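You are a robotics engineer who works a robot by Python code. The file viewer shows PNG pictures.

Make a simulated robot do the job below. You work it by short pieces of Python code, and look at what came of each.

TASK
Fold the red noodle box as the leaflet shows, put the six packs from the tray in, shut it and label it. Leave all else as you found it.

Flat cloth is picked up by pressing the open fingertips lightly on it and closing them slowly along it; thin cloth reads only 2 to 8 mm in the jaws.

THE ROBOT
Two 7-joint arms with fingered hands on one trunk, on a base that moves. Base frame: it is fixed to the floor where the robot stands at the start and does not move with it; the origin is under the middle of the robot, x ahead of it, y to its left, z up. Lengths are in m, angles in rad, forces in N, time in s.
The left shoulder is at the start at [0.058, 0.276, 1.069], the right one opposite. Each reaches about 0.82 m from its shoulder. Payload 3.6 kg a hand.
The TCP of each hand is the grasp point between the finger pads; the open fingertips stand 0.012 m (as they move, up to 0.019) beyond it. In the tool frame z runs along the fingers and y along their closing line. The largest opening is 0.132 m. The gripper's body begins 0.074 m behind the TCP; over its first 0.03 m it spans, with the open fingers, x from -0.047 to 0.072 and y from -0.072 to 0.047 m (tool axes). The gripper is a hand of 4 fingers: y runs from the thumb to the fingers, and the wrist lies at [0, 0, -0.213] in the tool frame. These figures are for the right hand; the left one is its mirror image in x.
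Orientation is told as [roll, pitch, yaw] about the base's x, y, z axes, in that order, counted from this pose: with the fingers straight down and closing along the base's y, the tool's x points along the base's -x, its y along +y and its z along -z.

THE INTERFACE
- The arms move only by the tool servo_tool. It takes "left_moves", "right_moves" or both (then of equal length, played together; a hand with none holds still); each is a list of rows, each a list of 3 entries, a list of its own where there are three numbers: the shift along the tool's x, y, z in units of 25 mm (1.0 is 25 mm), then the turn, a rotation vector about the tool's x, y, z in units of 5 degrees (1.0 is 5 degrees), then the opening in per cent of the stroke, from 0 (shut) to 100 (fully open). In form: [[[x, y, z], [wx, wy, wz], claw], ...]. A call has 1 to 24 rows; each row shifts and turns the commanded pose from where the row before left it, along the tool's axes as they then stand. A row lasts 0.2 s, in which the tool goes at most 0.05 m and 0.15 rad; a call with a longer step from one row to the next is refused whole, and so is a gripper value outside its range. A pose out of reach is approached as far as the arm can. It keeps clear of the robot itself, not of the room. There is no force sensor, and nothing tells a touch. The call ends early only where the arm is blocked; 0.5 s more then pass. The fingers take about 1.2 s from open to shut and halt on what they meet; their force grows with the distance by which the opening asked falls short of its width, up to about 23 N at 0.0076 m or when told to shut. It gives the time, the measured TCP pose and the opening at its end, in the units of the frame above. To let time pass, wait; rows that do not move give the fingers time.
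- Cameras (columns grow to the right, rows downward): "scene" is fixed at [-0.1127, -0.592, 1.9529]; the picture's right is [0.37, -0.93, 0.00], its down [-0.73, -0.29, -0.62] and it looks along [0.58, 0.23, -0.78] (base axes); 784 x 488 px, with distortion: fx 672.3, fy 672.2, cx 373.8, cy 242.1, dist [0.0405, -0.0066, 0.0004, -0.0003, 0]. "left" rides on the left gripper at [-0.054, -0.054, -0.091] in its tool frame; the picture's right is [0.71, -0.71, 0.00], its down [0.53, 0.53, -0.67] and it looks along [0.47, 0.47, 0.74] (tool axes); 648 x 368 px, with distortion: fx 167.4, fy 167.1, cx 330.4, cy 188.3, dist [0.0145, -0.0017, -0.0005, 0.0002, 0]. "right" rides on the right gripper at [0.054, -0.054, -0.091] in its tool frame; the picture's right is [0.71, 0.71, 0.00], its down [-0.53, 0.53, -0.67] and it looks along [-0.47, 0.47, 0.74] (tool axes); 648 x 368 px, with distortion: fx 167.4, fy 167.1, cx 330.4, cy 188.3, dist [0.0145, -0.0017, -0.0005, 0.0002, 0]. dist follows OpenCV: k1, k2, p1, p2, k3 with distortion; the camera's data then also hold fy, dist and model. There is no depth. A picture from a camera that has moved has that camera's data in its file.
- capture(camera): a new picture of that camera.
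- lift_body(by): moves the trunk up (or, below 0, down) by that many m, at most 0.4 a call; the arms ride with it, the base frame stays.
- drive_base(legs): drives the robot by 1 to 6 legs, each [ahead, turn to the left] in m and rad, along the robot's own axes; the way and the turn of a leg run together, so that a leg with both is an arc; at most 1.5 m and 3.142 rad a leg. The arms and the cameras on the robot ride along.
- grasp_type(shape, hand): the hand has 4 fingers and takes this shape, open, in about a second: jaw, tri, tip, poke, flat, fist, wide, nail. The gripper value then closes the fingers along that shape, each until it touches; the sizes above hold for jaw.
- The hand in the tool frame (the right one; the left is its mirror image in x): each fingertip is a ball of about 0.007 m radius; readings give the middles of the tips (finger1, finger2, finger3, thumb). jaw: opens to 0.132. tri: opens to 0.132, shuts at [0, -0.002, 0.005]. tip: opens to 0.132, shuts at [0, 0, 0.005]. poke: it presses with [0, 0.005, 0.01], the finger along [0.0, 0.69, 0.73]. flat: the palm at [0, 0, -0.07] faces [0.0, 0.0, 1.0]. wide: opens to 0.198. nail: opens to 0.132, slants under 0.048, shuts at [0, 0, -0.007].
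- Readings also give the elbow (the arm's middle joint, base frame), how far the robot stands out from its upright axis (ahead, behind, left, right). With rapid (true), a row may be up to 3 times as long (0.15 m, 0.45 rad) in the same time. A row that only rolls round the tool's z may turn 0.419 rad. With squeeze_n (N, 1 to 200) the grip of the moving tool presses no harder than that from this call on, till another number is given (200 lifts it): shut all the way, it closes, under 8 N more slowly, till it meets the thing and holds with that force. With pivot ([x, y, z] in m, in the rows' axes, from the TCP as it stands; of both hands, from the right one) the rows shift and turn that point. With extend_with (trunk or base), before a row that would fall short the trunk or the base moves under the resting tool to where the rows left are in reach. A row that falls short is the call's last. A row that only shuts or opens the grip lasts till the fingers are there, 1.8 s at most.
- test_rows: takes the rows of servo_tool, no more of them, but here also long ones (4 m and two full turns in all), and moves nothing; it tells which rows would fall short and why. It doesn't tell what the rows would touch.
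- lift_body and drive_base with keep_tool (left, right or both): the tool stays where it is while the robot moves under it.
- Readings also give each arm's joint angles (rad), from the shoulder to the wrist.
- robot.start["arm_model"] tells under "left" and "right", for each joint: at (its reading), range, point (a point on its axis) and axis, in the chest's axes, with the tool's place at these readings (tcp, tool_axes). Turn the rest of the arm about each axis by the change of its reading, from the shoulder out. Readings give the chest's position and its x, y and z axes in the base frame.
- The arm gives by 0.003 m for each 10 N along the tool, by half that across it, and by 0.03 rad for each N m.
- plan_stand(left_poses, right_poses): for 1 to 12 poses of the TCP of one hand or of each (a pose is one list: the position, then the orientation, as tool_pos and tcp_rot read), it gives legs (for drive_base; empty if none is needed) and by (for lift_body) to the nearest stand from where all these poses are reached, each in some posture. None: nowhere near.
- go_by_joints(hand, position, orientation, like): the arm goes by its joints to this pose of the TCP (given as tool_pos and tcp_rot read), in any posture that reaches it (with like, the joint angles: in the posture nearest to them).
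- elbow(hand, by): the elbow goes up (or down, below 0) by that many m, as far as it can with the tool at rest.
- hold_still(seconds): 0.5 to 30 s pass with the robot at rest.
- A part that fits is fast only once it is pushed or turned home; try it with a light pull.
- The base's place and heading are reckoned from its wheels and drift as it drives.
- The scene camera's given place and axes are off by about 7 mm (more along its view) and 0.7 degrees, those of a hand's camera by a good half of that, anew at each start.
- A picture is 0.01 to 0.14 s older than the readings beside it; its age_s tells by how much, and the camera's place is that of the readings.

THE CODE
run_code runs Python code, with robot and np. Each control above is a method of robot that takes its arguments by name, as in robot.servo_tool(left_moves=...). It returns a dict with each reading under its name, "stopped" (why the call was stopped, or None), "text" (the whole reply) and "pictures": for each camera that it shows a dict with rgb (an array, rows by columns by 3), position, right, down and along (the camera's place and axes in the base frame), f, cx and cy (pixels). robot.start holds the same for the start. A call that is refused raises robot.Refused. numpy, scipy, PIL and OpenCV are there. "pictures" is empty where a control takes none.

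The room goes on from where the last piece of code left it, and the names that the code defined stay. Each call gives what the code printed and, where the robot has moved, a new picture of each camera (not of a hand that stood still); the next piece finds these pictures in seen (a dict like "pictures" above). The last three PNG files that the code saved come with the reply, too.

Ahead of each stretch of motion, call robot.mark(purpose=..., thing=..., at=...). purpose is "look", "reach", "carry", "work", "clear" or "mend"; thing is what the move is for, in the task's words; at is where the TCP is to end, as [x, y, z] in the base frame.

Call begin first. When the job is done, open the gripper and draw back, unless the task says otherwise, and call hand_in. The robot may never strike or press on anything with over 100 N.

Request:
begin()

```text
The code runs in /workdir/runs/start0.
clock: 0.0
left_tool_pos: [0.4121, 0.0736, 1.0256]
left_tcp_rot: [-0.001, 0.004, 0.001]
left_opening: 0.1321
left_shape: jaw
left_fingertips: [[-0.0724, 0.0003, 0.0048], [-0.0003, 0.0727, 0.0057], [0.0732, -0.0002, 0.0057], [-0.0012, -0.0729, 0.0051]]
left_joint angles: [1.766, 0.672, -0.976, 1.691, -1.307, 1.887, -0.105]
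left_elbow: [0.3547, 0.3403, 1.1448]
right_tool_pos: [0.3291, -0.2588, 1.0638]
right_tcp_rot: [-0.002, 0.001, -0.001]
right_opening: 0.1316
right_shape: jaw
right_fingertips: [[0.0715, 0.0003, 0.0056], [-0.0005, 0.0723, 0.0044], [-0.0723, -0.0003, 0.005], [-0.0003, -0.0729, 0.0051]]
right_joint angles: [1.56, 1.257, -0.646, 2.119, 2.133, -2.011, -0.18]
right_elbow: [0.2576, -0.5017, 1.141]
trunk travel left (down, up): [-0.325, 0.351]
robot x, y, heading: [-0.0039, -0.0027, -0.005]
stands out: [0.493, 0.261, 0.405, 0.575]
chest position: [0.0164, 0.0, 1.0474]
chest axes: [[0.9969, 0.0, -0.0788], [0.0, 1.0, 0.0], [0.0788, 0.0, 0.9969]]
at 0 s; pictures: scene, right, left
```

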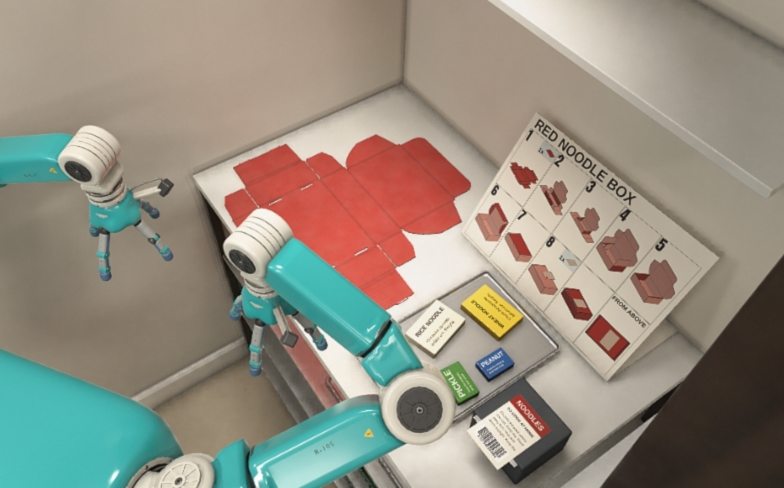

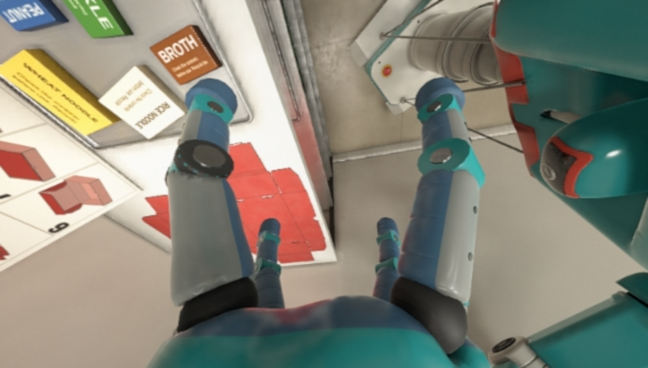

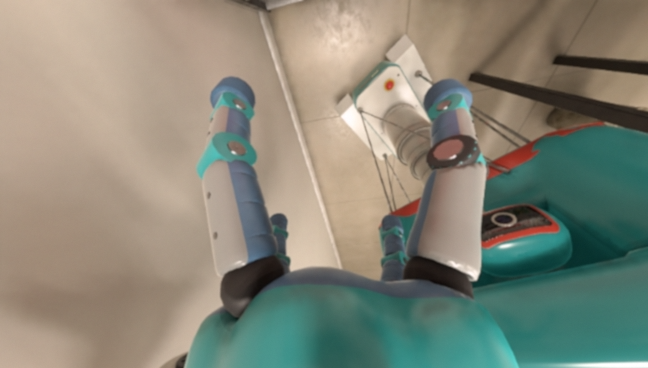

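```python
import numpy as np, cv2
from PIL import Image
print(robot.start.keys())
for k,v in robot.start.items():
    if k not in ('pictures','text'): print(k, v)
P=robot.start['pictures']
for k in P:
    print(k,{a:b for a,b in P[k].items() if a!='rgb'})
im=P['scene']['rgb']
Image.fromarray(im[100:390,455:730]).resize((1100,1160),Image.LANCZOS).save('leaf.png')
Image.fromarray(im[110:330,190:490]).resize((1500,1100),Image.LANCZOS).save('blank.png')
print([m for m in dir(robot) if not m.startswith('_')])
```

```text
dict_keys(['stopped', 'text', 'clock', 'left_tool_pos', 'left_tcp_rot', 'left_opening', 'left_shape', 'left_fingertips', 'left_joint angles', 'left_elbow', 'right_tool_pos', 'right_tcp_rot', 'right_opening', 'right_shape', 'right_fingertips', 'right_joint angles', 'right_elbow', 'trunk travel left (down, up)', 'robot x, y, heading', 'stands out', 'chest position', 'chest axes', 'pictures', 'arm_model'])
stopped None
clock 0.0
left_tool_pos [0.4121, 0.0736, 1.0256]
left_tcp_rot [-0.001, 0.004, 0.001]
left_opening 0.1321
left_shape jaw
left_fingertips [[-0.0724, 0.0003, 0.0048], [-0.0003, 0.0727, 0.0057], [0.0732, -0.0002, 0.0057], [-0.0012, -0.0729, 0.0051]]
left_joint angles [1.766, 0.672, -0.976, 1.691, -1.307, 1.887, -0.105]
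left_elbow [0.3547, 0.3403, 1.1448]
right_tool_pos [0.3291, -0.2588, 1.0638]
right_tcp_rot [-0.002, 0.001, -0.001]
right_opening 0.1316
right_shape jaw
right_fingertips [[0.0715, 0.0003, 0.0056], [-0.0005, 0.0723, 0.0044], [-0.0723, -0.0003, 0.005], [-0.0003, -0.0729, 0.0051]]
right_joint angles [1.56, 1.257, -0.646, 2.119, 2.133, -2.011, -0.18]
right_elbow [0.2576, -0.5017, 1.141]
trunk travel left (down, up) [-0.325, 0.351]
robot x, y, heading [-0.0039, -0.0027, -0.005]
stands out [0.493, 0.261, 0.405, 0.575]
chest position [0.0164, 0.0, 1.0474]
chest axes [[0.9969, 0.0, -0.0788], [0.0, 1.0, 0.0], [0.0788, 0.0, 0.9969]]
arm_model {'left': {'at': [1.76662, 0.67265, -0.97529, 1.69087, -1.3069, 1.88688, -0.10542], 'range': [[-1.15192, 2.96706], [-0.40143, 2.56563], [-2.56563, 2.56563], [0.03491, 2.51327], [-2.86234, 2.86234], [-2.00713, 2.00713], [-3.00197, 3.00197]], 'point': [[0.0189, 0.2146, 0.0014], [0.0386, 0.2755, 0.0244], [0.1241, 0.3031, 0.0508], [0.329, 0.3406, 0.1226], [0.363, 0.2589, 0.1613], [0.3778, 0.0737, 0.2235], [0.3821, 0.0737, 0.1687]], 'axis': [[0.0003, -0.9553, -0.2955], [-0.1955, -0.2898, 0.9369], [-0.9133, -0.2943, -0.2816], [0.3623, -0.2709, -0.8918], [-0.0754, 0.9452, -0.3178], [0.9913, 0.1054, 0.0783], [-0.0788, 0.0001, 0.9969]], 'slides': [False, False, False, False, False, False, False], 'tcp': [0.3945, 0.0737, 0.0113], 'tool_axes': [[-0.9969, -0.0002, -0.0788], [-0.0002, 1.0, -0.0001], [0.0788, -0.0001, -0.9969]]}, 'right': {'at': [1.55998, 1.25629, -0.6456, 2.11813, 2.13209, -2.01097, -0.1789], 'range': [[-1.15192, 2.96706], [-0.40143, 2.56563], [-2.56563, 2.56563], [0.03491, 2.51327], [-2.86234, 2.86234], [-2.00713, 2.00713], [-3.00197, 3.00197]], 'point': [[0.0189, -0.2146, 0.0014], [0.039, -0.2767, 0.0205], [0.0929, -0.3499, 0.0426], [0.2333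, -0.5043, 0.1132], [0.267, -0.4332, 0.1694], [0.2918, -0.2588, 0.255], [0.2961, -0.2588, 0.2001]], 'axis': [[-0.0003, -0.9553, 0.2955], [-0.0099, -0.2955, -0.9553], [0.5763, -0.7824, 0.2361], [-0.6467, -0.26, 0.717], [0.1267, 0.8904, 0.4372], [0.981, -0.1779, 0.0779], [0.0791, -0.0003, -0.9969]], 'slides': [False, False, False, False, False, False, False], 'tcp': [0.3086, -0.2588, 0.0428], 'tool_axes': [[-0.9969, -0.0001, -0.0791], [-0.0001, 1.0, -0.0003], [0.0791, -0.0003, -0.9969]]}}
scene {'position': array([-0.1127, -0.592 ,  1.9529]), 'right': array([ 0.3712, -0.9286,  0.    ]), 'down': array([-0.727 , -0.2906, -0.622 ]), 'along': array([ 0.5776,  0.2309, -0.783 ]), 'f': 672.3, 'cx': 373.8, 'cy': 242.1, 'fy': 672.2, 'dist': array([ 0.0405, -0.0066,  0.0004, -0.0003,  0.    ]), 'model': 'radial', 'age_s': 0.066}
right {'position': array([ 0.2761, -0.3126,  1.1548]), 'right': array([-0.7073,  0.7069,  0.001 ]), 'down': array([0.5272, 0.5265, 0.667 ]), 'along': array([ 0.471 ,  0.4723, -0.7451]), 'f': 167.4, 'cx': 330.4, 'cy': 188.3, 'fy': 167.1, 'dist': array([ 0.0145, -0.0017, -0.0005,  0.0002,  0.    ]), 'model': 'radial', 'age_s': 0.045}
left {'position': array([0.4673, 0.0194, 1.117 ]), 'right': array([-0.7081, -0.7061,  0.0014]), 'down': array([-0.5248,  0.5274,  0.6682]), 'along': array([-0.4726,  0.4723, -0.7441]), 'f': 167.4, 'cx': 330.4, 'cy': 188.3, 'fy': 167.1, 'dist': array([ 0.0145, -0.0017, -0.0005,  0.0002,  0.    ]), 'model': 'radial', 'age_s': 0.038}
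['Refused', 'start']
at 0 s; pictures: leaf.png, blank.png
```

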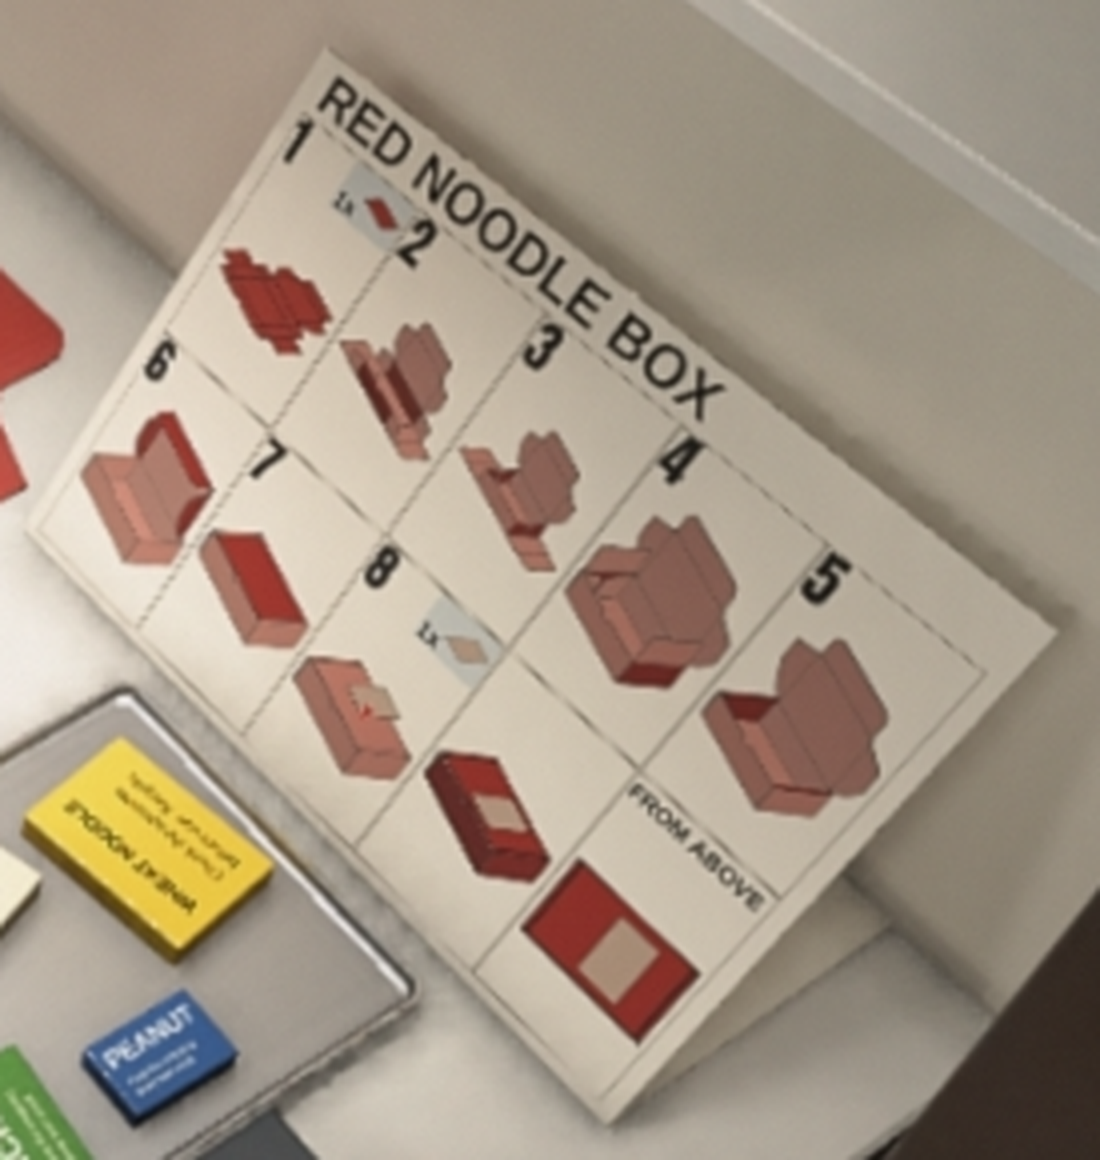

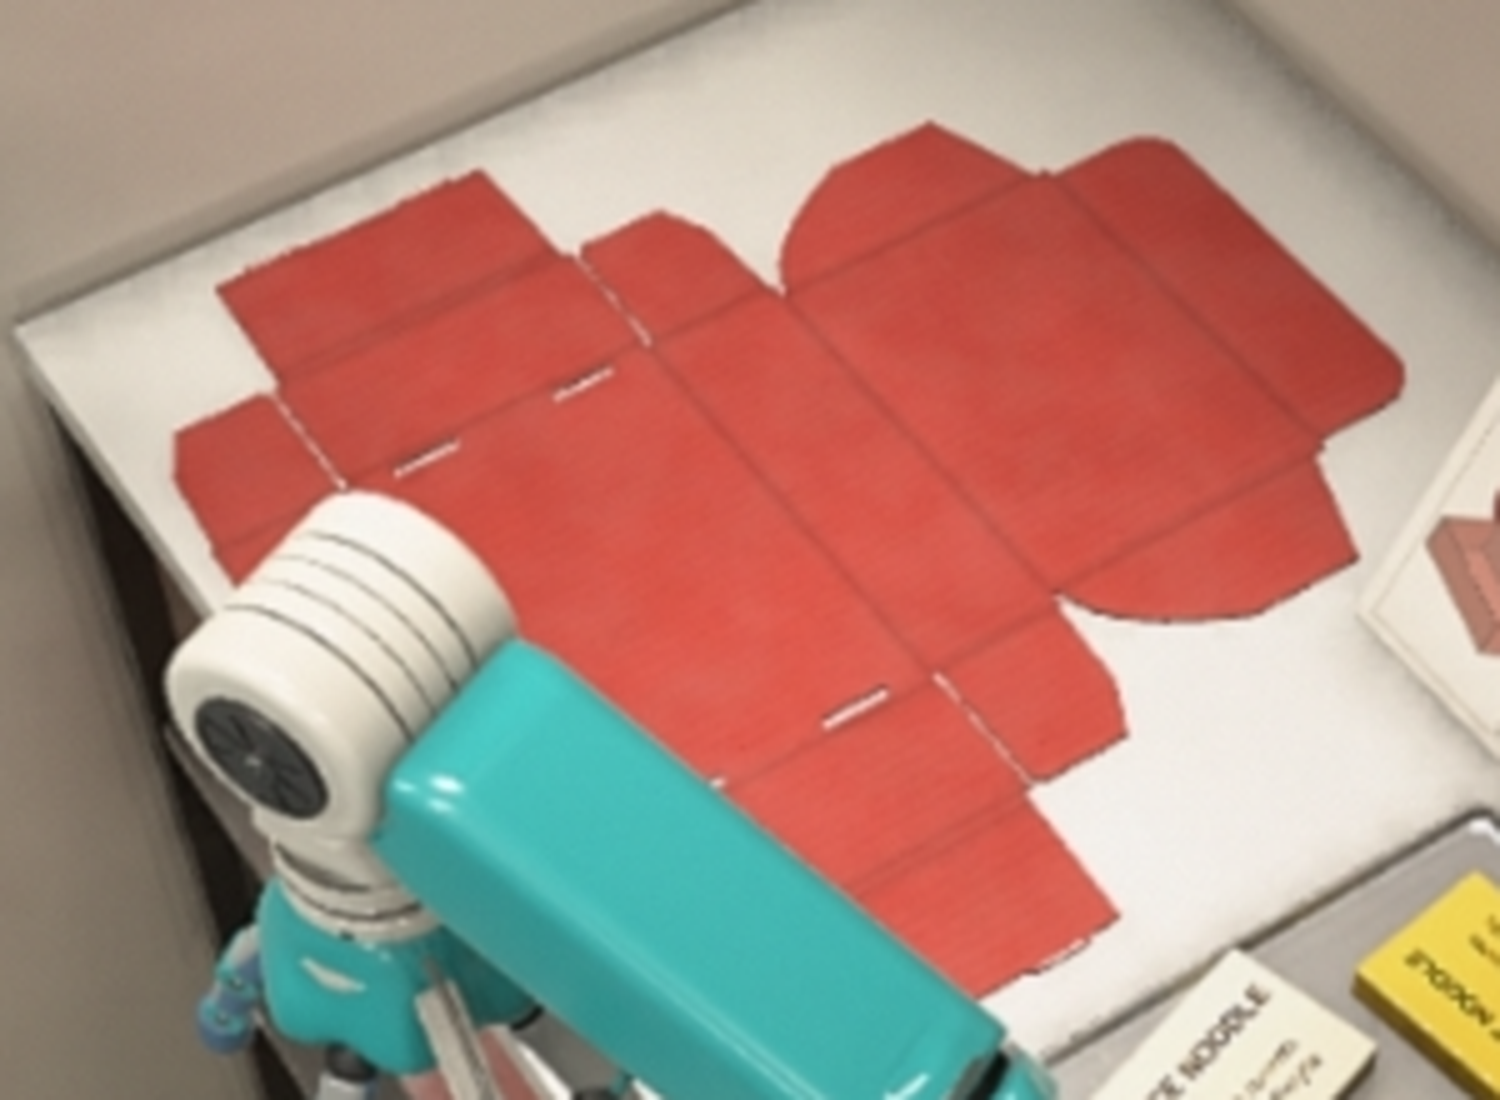

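```python
from scipy.spatial.transform import Rotation as Rot
def K(c): return np.array([[c['f'],0,c['cx']],[0,c['fy'],c['cy']],[0,0,1.]])
def Rc(c):
    M=np.stack([c['right'],c['down'],c['along']],1).astype(float)
    u,s,vt=np.linalg.svd(M); return u@vt
def ray(c,uv):
    p=cv2.undistortPoints(np.array(uv,float).reshape(-1,1,2),K(c),np.array(c['dist'],float)).reshape(-1,2)
    d=np.c_[p,np.ones(len(p))]@Rc(c).T
    return d/np.linalg.norm(d,axis=1,keepdims=True)
def onz(c,uv,z):
    d=ray(c,uv); t=(z-c['position'][2])/d[:,2]
    return c['position']+d*t[:,None]
def proj(c,X):
    X=(np.array(X,float).reshape(-1,3)-c['position'])@Rc(c)
    p,_=cv2.projectPoints(X,np.zeros(3),np.zeros(3),K(c),np.array(c['dist'],float))
    return p.reshape(-1,2)
def tri(cs,uvs):
    A=np.zeros((3,3));b=np.zeros(3)
    for c,uv in zip(cs,uvs):
        d=ray(c,uv)[0];M=np.eye(3)-np.outer(d,d);A+=M;b+=M@c['position']
    X=np.linalg.solve(A,b)
    return X,[np.round(proj(c,X)[0]-np.array(uv),2) for c,uv in zip(cs,uvs)]
def cap(name,n=1):
    ims=[]
    for i in range(n):
        r=robot.capture(camera=name); c=r['pictures'][name]; ims.append(c['rgb'].astype(float))
    c=dict(c); c['rgb']=np.clip(np.mean(ims,0),0,255).astype(np.uint8); return c
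def crop(c,x0,y0,x1,y1,s,fn,grid=None):
    im=c['rgb'] if isinstance(c,dict) else c
    o=cv2.resize(im[y0:y1,x0:x1],None,fx=s,fy=s,interpolation=cv2.INTER_CUBIC)
    o=np.ascontiguousarray(o)
    if grid:
        for x in range((x0//grid+1)*grid,x1,grid):
            X=int((x-x0+.5)*s); cv2.line(o,(X,0),(X,10),(0,0,255),1); cv2.putText(o,str(x),(X-12,22),0,0.4,(0,0,255),1)
        for y in range((y0//grid+1)*grid,y1,grid):
            Y=int((y-y0+.5)*s); cv2.line(o,(0,Y),(10,Y),(0,0,255),1); cv2.putText(o,str(y),(12,Y+4),0,0.4,(0,0,255),1)
    Image.fromarray(o).save(fn); return o
S0=cap('scene',8); R0=cap('right',8); L0=cap('left',2)
r=robot.capture(camera='scene'); print(r['text'])
crop(S0,180,60,780,488,3,'s.png',20)
crop(R0,0,0,380,300,4,'r.png',20)
```

```text
taken
at 0 s; pictures: s.png, r.png
```

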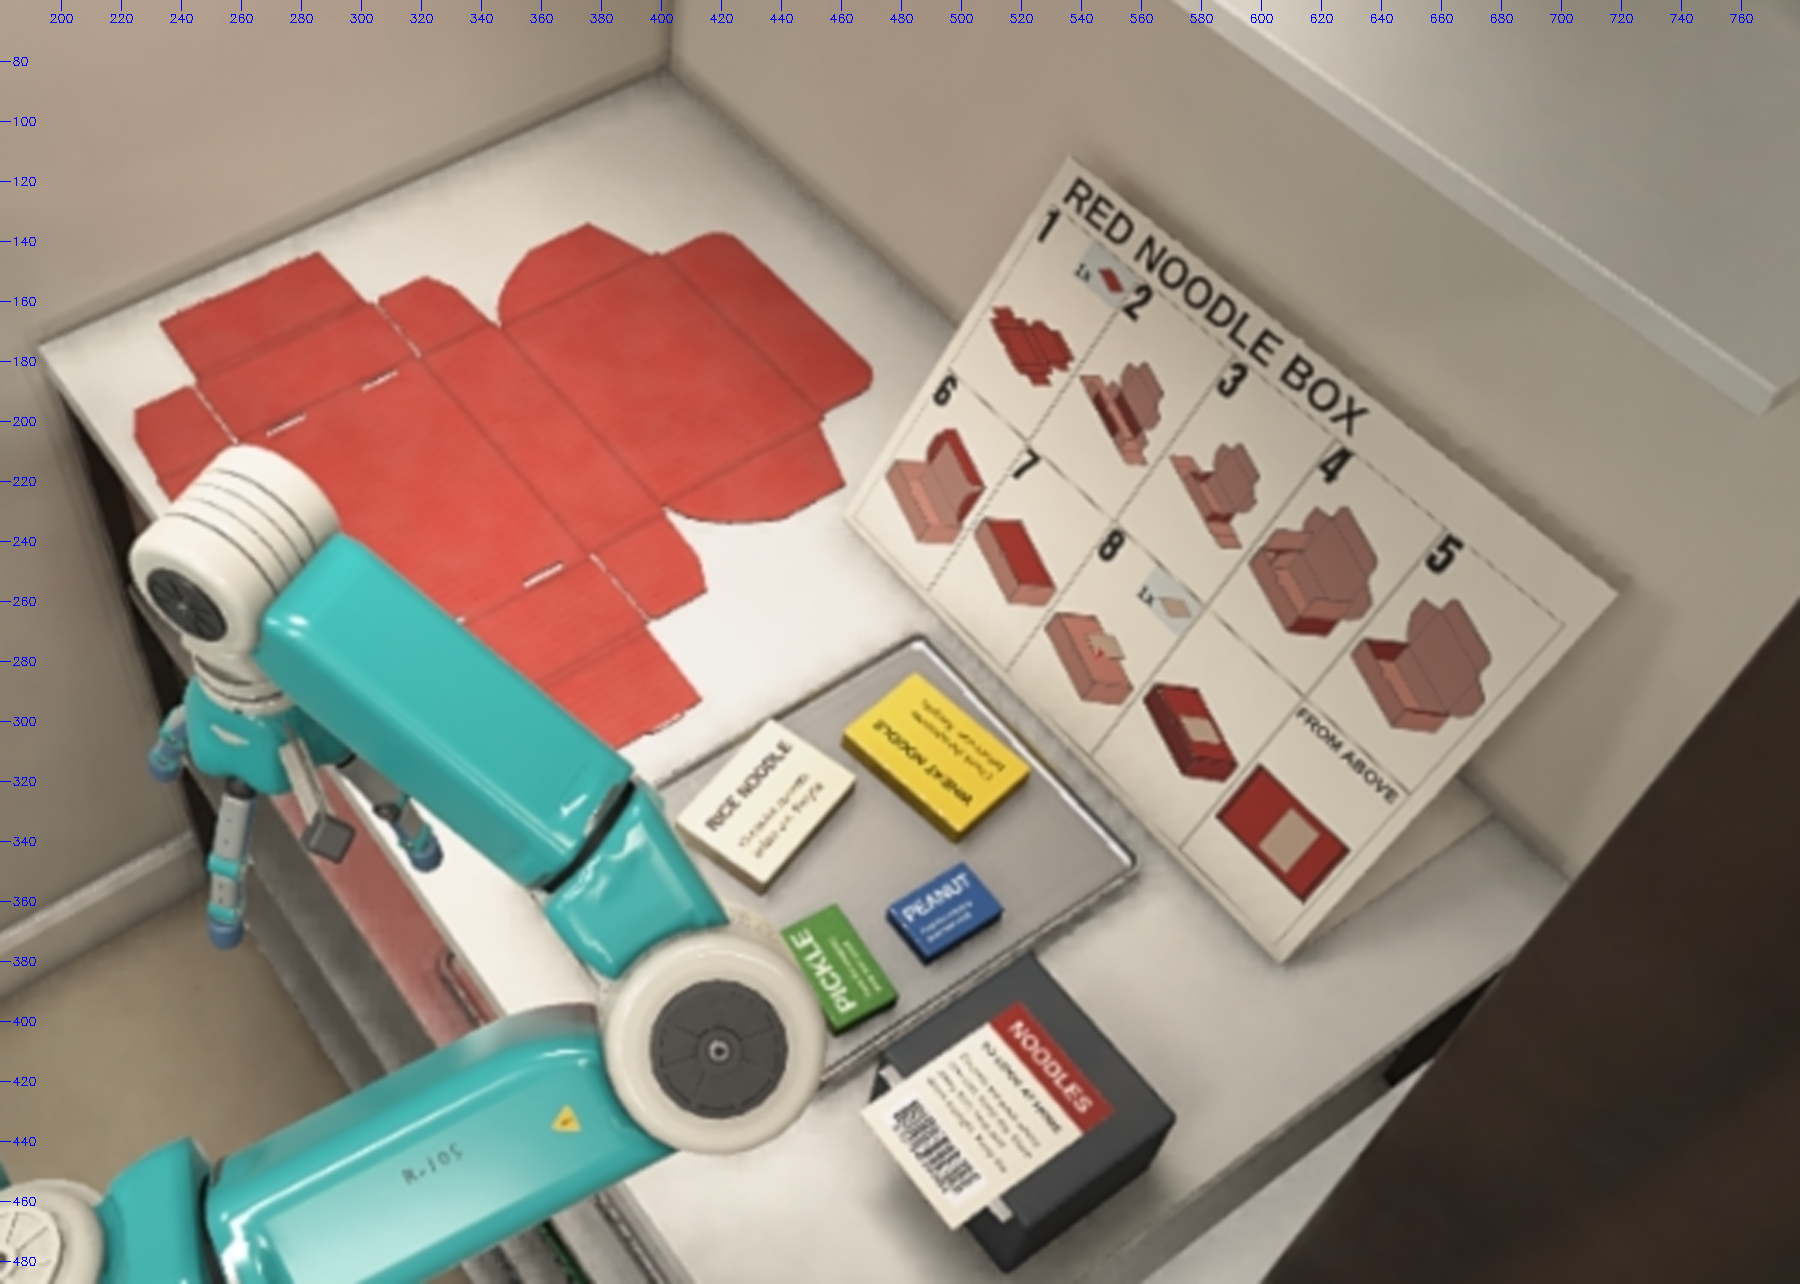

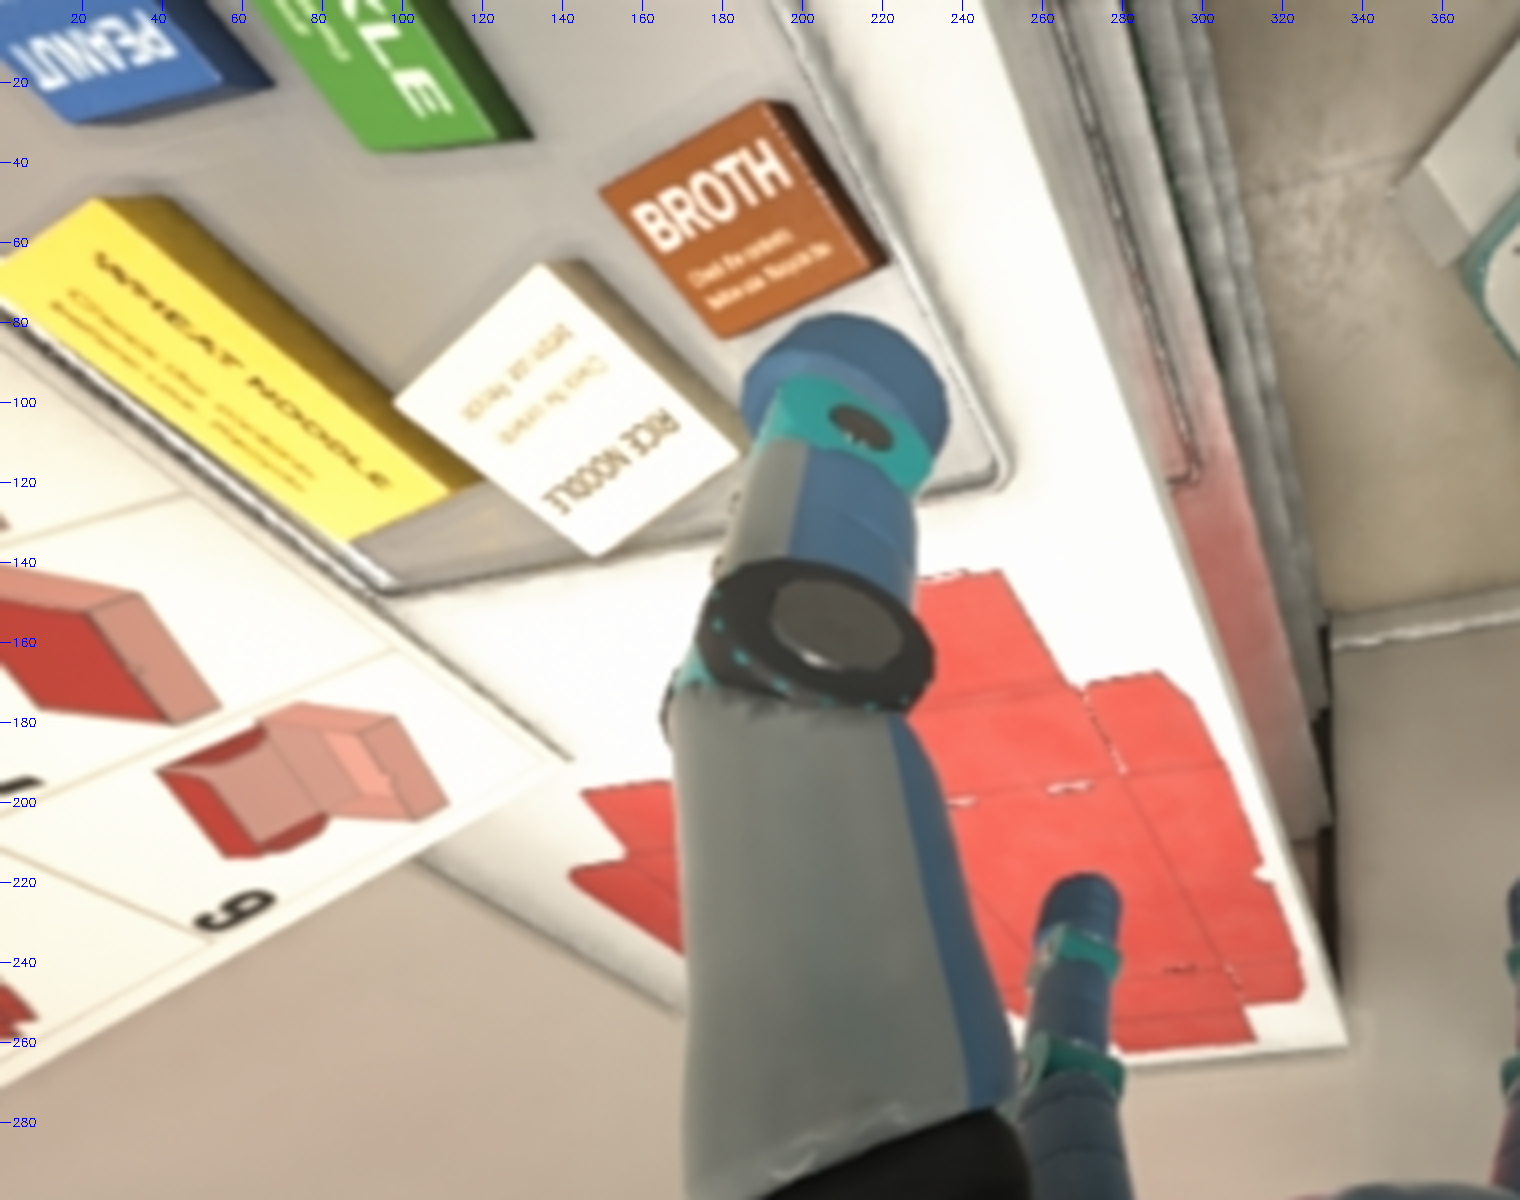

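```python
for a,b in [((193,174.5),(336,260)),((436.5,299),(148.3,138)),((464.3,318),(97.7,100)),((433,353),(134.5,65.3)),((404.5,333),(184,113)),((484,283.5),(86,134)),((460,303),(112,122)),((498,336),(23.5,49)),((461,221.5),(145,197)),((233,167),(313.5,259.5)),((285.5,143.5),(279,262))]:
    print(tri([S0,R0],[a,b]))
def topview(c,z,x0,x1,y0,y1,res=0.001,fn=None,grid=0.05):
    # picture: up = +x, left = +y
    xs=np.arange(x1,x0,-res); ys=np.arange(y1,y0,-res)
    X,Y=np.meshgrid(xs,ys,indexing='ij')
    Pn=np.stack([X,Y,np.full_like(X,z)],-1).reshape(-1,3)
    uv=proj(c,Pn).astype(np.float32)
    beh=((Pn-c['position'])@c['along'])<0.01
    uv[beh]=-10
    uv=uv.reshape(len(xs),len(ys),2)
    o=cv2.remap(c['rgb'],uv[...,0],uv[...,1],cv2.INTER_CUBIC)
    if grid:
        for x in np.arange(np.ceil(x0/grid)*grid,x1,grid):
            r=int(round((x1-x)/res)); cv2.line(o,(0,r),(12,r),(0,0,255),1); cv2.putText(o,'%.2f'%x,(14,r+4),0,0.4,(0,0,255),1)
            for y in np.arange(np.ceil(y0/grid)*grid,y1,grid):
                cc=int(round((y1-y)/res)); cv2.drawMarker(o,(cc,r),(0,0,255),cv2.MARKER_CROSS,5,1)
        for y in np.arange(np.ceil(y0/grid)*grid,y1,grid):
            cc=int(round((y1-y)/res)); cv2.line(o,(cc,0),(cc,12),(0,0,255),1); cv2.putText(o,'%.2f'%y,(cc-18,24),0,0.4,(0,0,255),1)
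    if fn: Image.fromarray(o).save(fn)
    return o
```

```text
(array([0.74936801, 0.19954888, 0.8294792 ]), [array([ 1.37, -0.67]), array([ 0.81, -0.16])])
(array([ 0.59113099, -0.43995687,  0.88078907]), [array([0.35, 1.38]), array([0.15, 1.62])])
(array([ 0.5680479 , -0.50137896,  0.88379271]), [array([0.17, 1.43]), array([-0.02,  1.9 ])])
(array([ 0.47657269, -0.47029699,  0.88534927]), [array([-0.1 ,  1.05]), array([-0.4 ,  1.42])])
(array([ 0.4970646 , -0.40878381,  0.88509102]), [array([0.04, 0.76]), array([-0.14,  0.91])])
(array([ 0.65941344, -0.51446741,  0.87924822]), [array([0.53, 1.92]), array([0.39, 2.35])])
(array([ 0.59736759, -0.48442941,  0.88255582]), [array([0.33, 1.62]), array([0.14, 2.02])])
(array([ 0.55500622, -0.56911639,  0.88285721]), [array([0.04, 1.23]), array([-0.12,  1.9 ])])
(array([ 0.81325187, -0.42417121,  0.85708112]), [array([1.08, 1.65]), array([0.77, 1.58])])
(array([0.79754481, 0.11849788, 0.83884635]), [array([ 1.95, -0.49]), array([1.13, 0.  ])])
(array([0.9094452 , 0.03333087, 0.84272387]), [array([3.82, 0.27]), array([2.11, 0.64])])
at 0 s; pictures: none, as the robot has not moved
```

```python
topview(S0,0.86,0.1,1.3,-1.1,0.35,0.001,'top.png',0.1)
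```

```text
at 0 s; pictures: top.png
```

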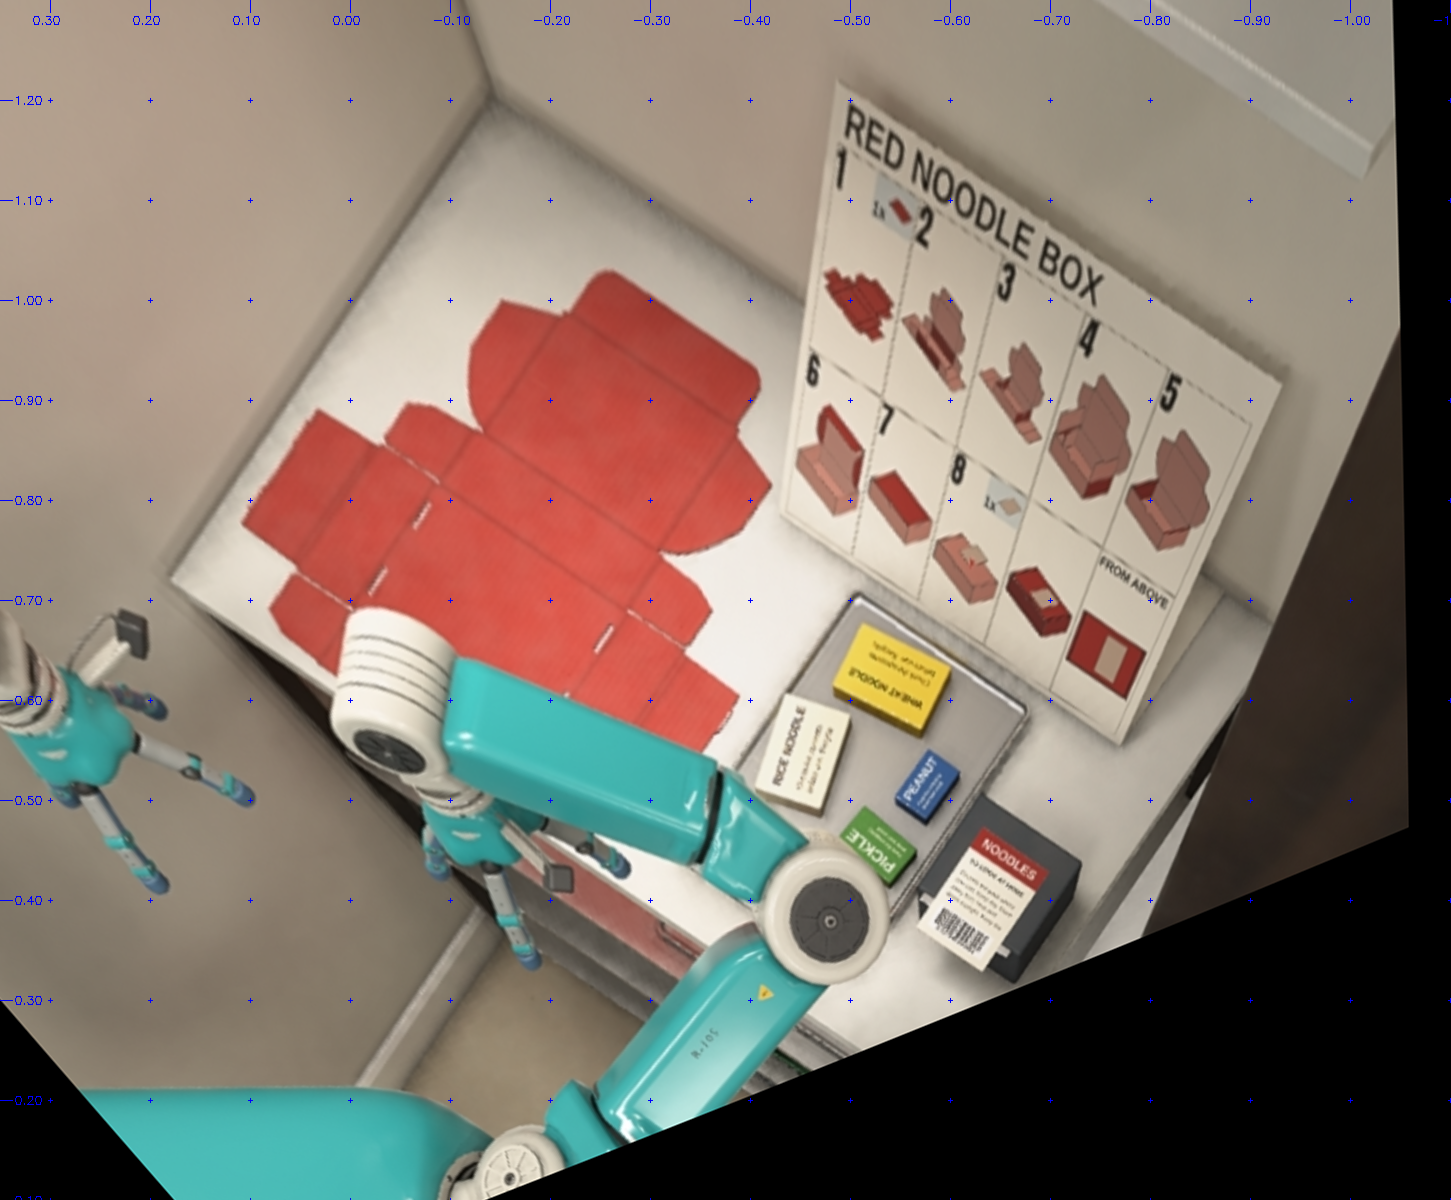

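```python
crop(L0,200,0,648,260,3,'l.png',20)
crop(R0,280,0,648,260,3,'r.png',20)
# rectify leaflet
src=np.float32([[536,111],[719,257.5],[607,381],[461,231.5]])
dst=np.float32([[0,0],[1500,0],[1500,1060],[0,1060]])
H=cv2.getPerspectiveTransform(src,dst)
S1=cap('scene',24)
o=cv2.warpPerspective(S1['rgb'],H,(1500,1060),flags=cv2.INTER_CUBIC)
Image.fromarray(o).save('leaf.png')
print('skirting',onz(S0,[(180,385),(243,343)],0.0))
print('skirting L',onz(L0,[(270,10),(322,250)],0.0))
print('skirting R',onz(R0,[(334,154),(380,149)],0.0))
print('table',onz(S0,[(193,174.5),(401,84),(385,462),(300,323),(700,353)],0.86))
print('legs',onz(L0,[(470,76),(555,60)],0.0))
```

```text
skirting [[ 5.65302951e-01  3.38365303e-01  0.00000000e+00]
 [ 7.71697736e-01  2.27318538e-01 -2.22044605e-16]]
skirting L [[ 0.72206074  0.15051993  0.        ]
 [-0.94776726  1.5953054   0.        ]]
skirting R [[0.73139571 0.1843711  0.        ]
 [0.45327912 0.40206283 0.        ]]
table [[ 0.72297836  0.17979303  0.86      ]
 [ 1.19687527 -0.14313796  0.86      ]
 [ 0.27211515 -0.4580105   0.86      ]
 [ 0.46005377 -0.21260838  0.86      ]
 [ 0.67466545 -0.91667111  0.86      ]]
legs [[-0.19915182 -0.41106897  0.        ]
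 [-0.43792719 -0.74132145  0.        ]]
at 0 s; pictures: l.png, r.png, leaf.png
```

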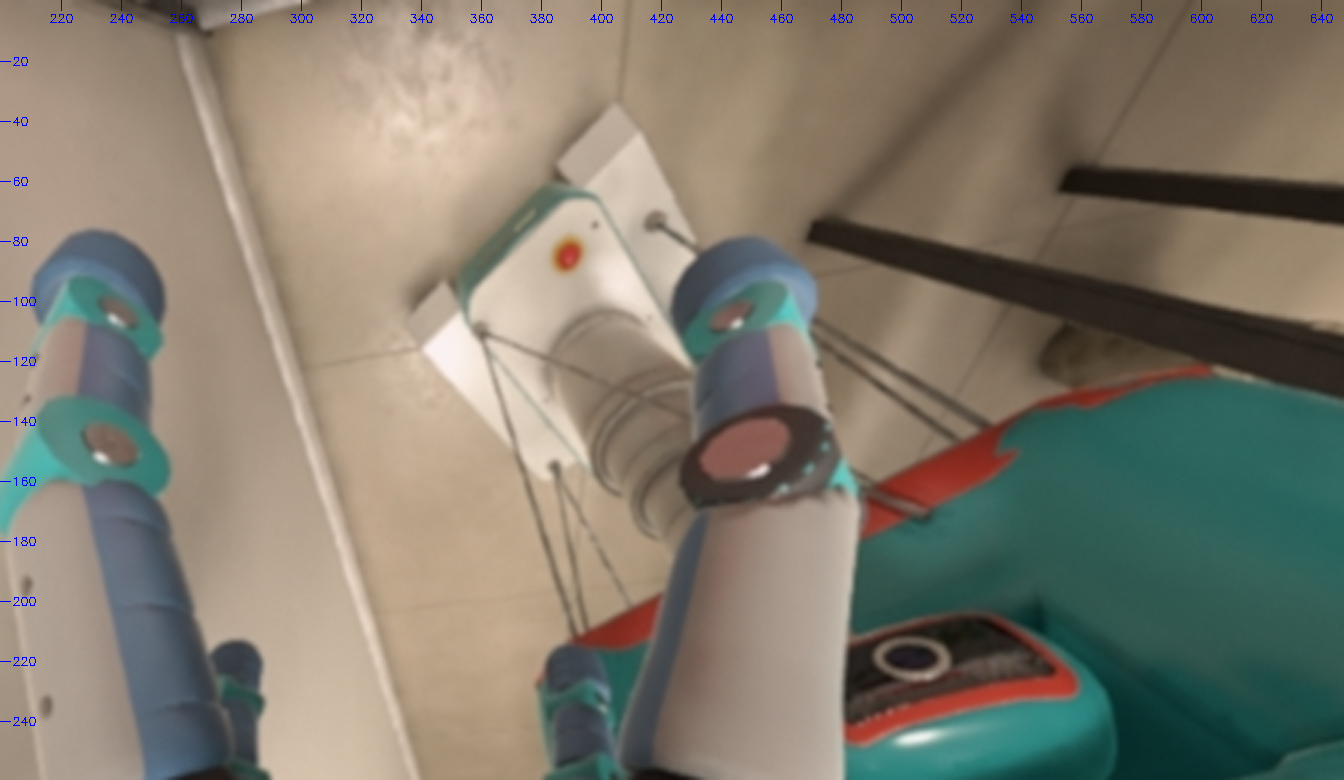

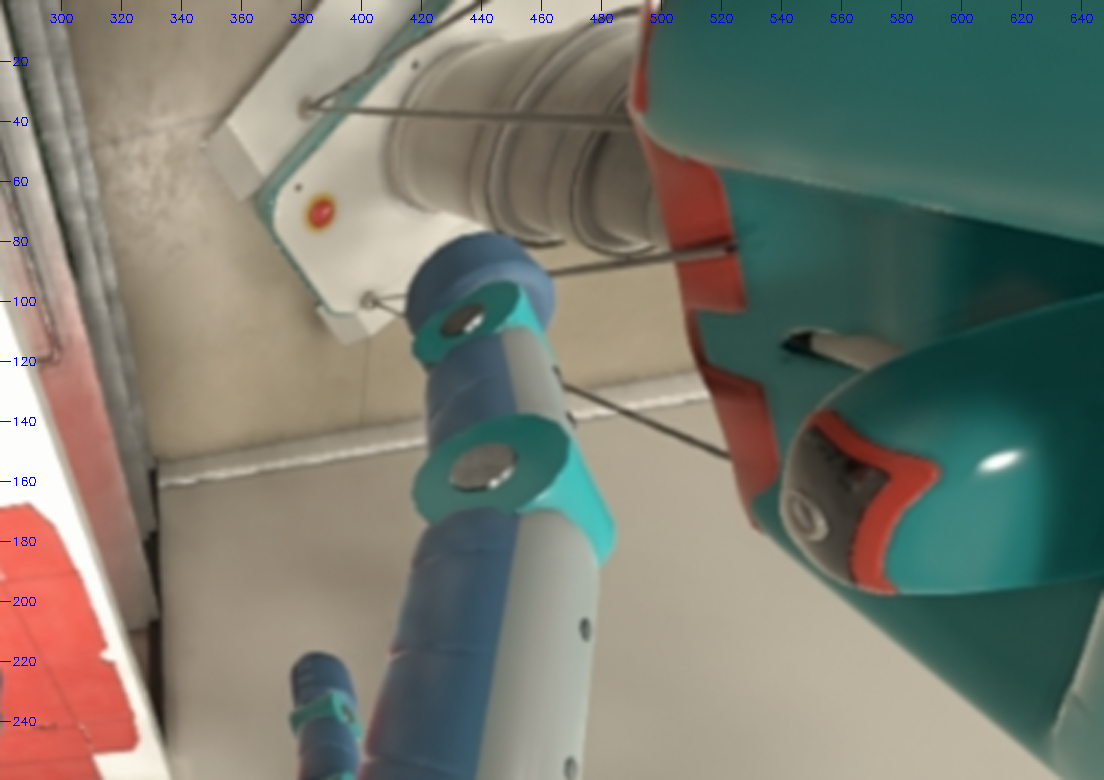

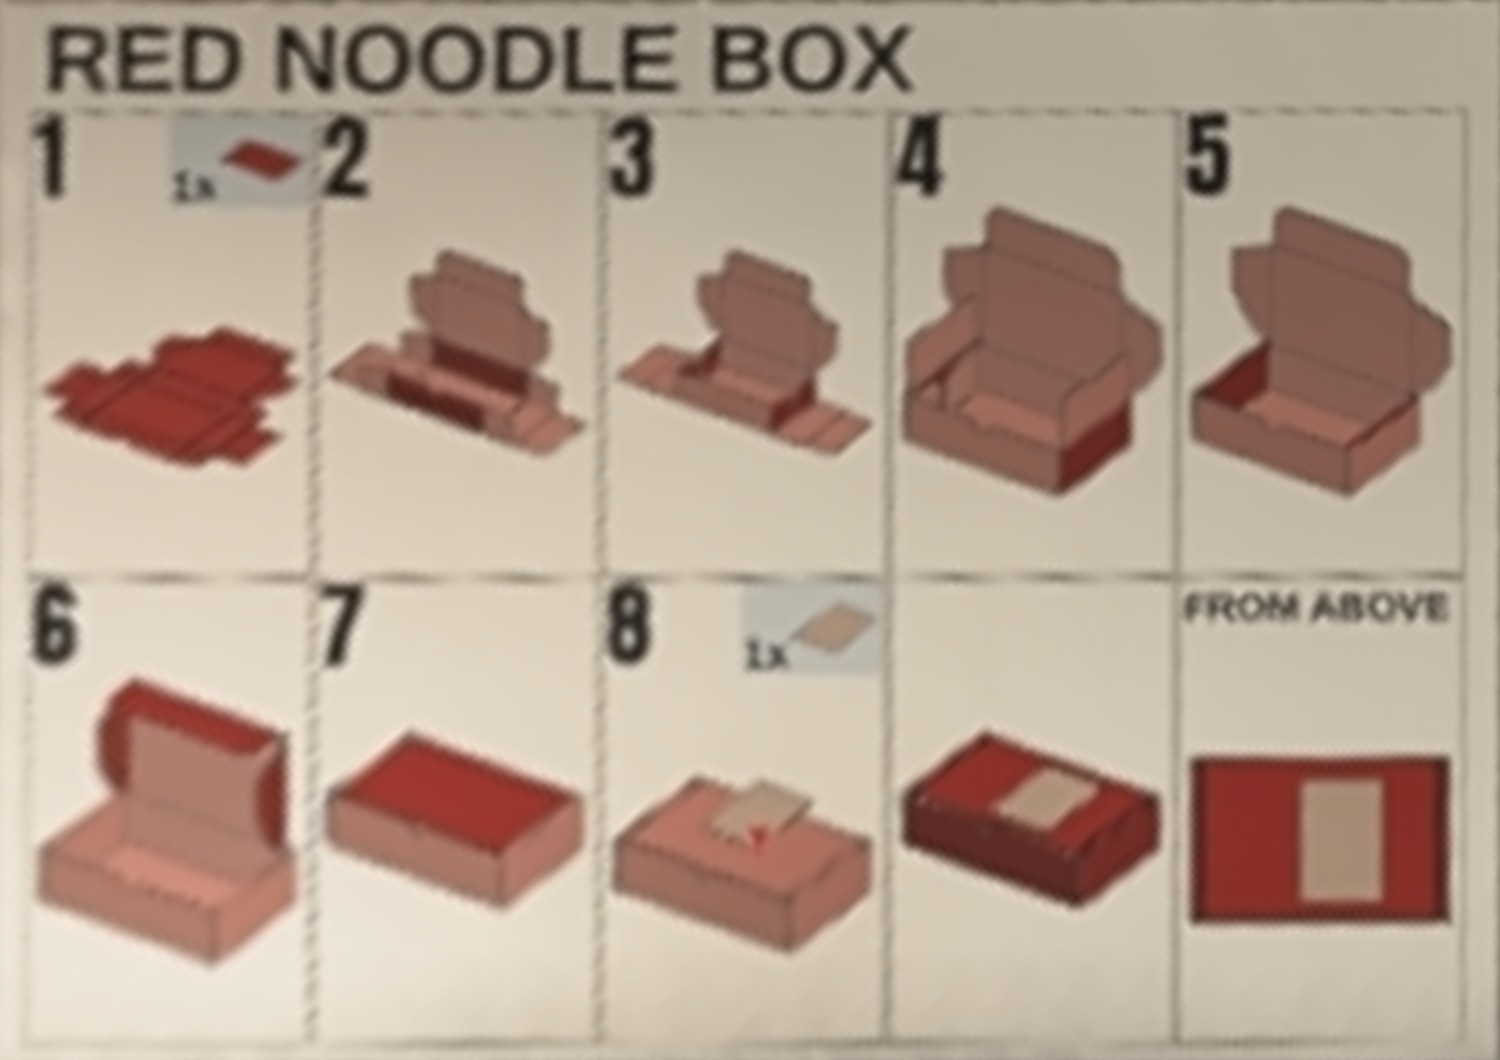

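```python
print(tri([L0,R0],[(389.5,84.5),(386.5,70.5)]))
print(tri([L0,R0],[(405,35),(348,48)]))
print(tri([L0,R0],[(413,44),(355,41)]))
print(tri([L0,R0],[(337,108),(395,114)]))
print(tri([L0,R0],[(418,73),(382,35)]))
print(tri([L0,R0],[(360,110),(403,99)]))
for z in (0.05,0.15,0.25): print(z,onz(L0,[(405,35),(337,108),(385,61),(353,92)],z)[:,:2].round(3).tolist())
TH=np.radians(-34.8)
def T2B(p,th=None):
    th=TH if th is None else th
    p=np.array(p,float); c,s=np.cos(th),np.sin(th); q=p.copy(); q[...,0]=c*p[...,0]-s*p[...,1]; q[...,1]=s*p[...,0]+c*p[...,1]; return q
def B2T(p): return T2B(p,-TH)
def topT(c,z,x0,x1,y0,y1,res=0.001,fn=None,grid=0.05):
    c2=dict(c)
    for k in ('position','right','down','along'): c2[k]=B2T(c[k])
    return topview(c2,z,x0,x1,y0,y1,res,fn,grid)
topT(S1,0.86,0.45,1.1,-0.05,0.6,0.0005,'top.png',0.05)
print('wall',B2T(onz(S0,[(180,385),(243,343)],0.0)),B2T(onz(R0,[(334,154),(380,149)],0.0)),B2T(onz(L0,[(270,10),(300,120)],0.0)))
```

```text
(array([ 0.17419749, -0.05750958,  0.25346542]), [array([-0.04, -1.1 ]), array([ 1.01, -0.22])])
(array([ 0.23841747, -0.22149073,  0.0981205 ]), [array([ 0.06, -1.68]), array([ 1.15, -0.34])])
(array([ 0.20088317, -0.22056818,  0.15005581]), [array([ 0.14, -2.22]), array([ 1.66, -0.47])])
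(array([0.23923039, 0.19574218, 0.12640225]), [array([-0.15, -0.9 ]), array([ 0.83, -0.09])])
(array([ 0.1220589 , -0.16739582,  0.24422387]), [array([ 0.06, -1.48]), array([ 1.4 , -0.39])])
(array([0.17944216, 0.10163821, 0.2451636 ]), [array([-0.09, -0.79]), array([ 0.79, -0.1 ])])
0.05 [[0.223, -0.23], [0.217, 0.212], [0.206, -0.112], [0.215, 0.091]]
0.15 [[0.246, -0.207], [0.241, 0.194], [0.231, -0.099], [0.238, 0.084]]
0.25 [[0.268, -0.183], [0.264, 0.176], [0.255, -0.087], [0.262, 0.077]]
wall [[ 2.71088402e-01  6.00474465e-01  0.00000000e+00]
 [ 5.03945212e-01  6.27080805e-01 -2.22044605e-16]] [[0.49536192 0.56881364 0.        ]
 [0.14274708 0.58884612 0.        ]] [[0.50701584 0.53568918 0.        ]
 [0.01313081 0.54844669 0.        ]]
at 0 s; pictures: top.png
```

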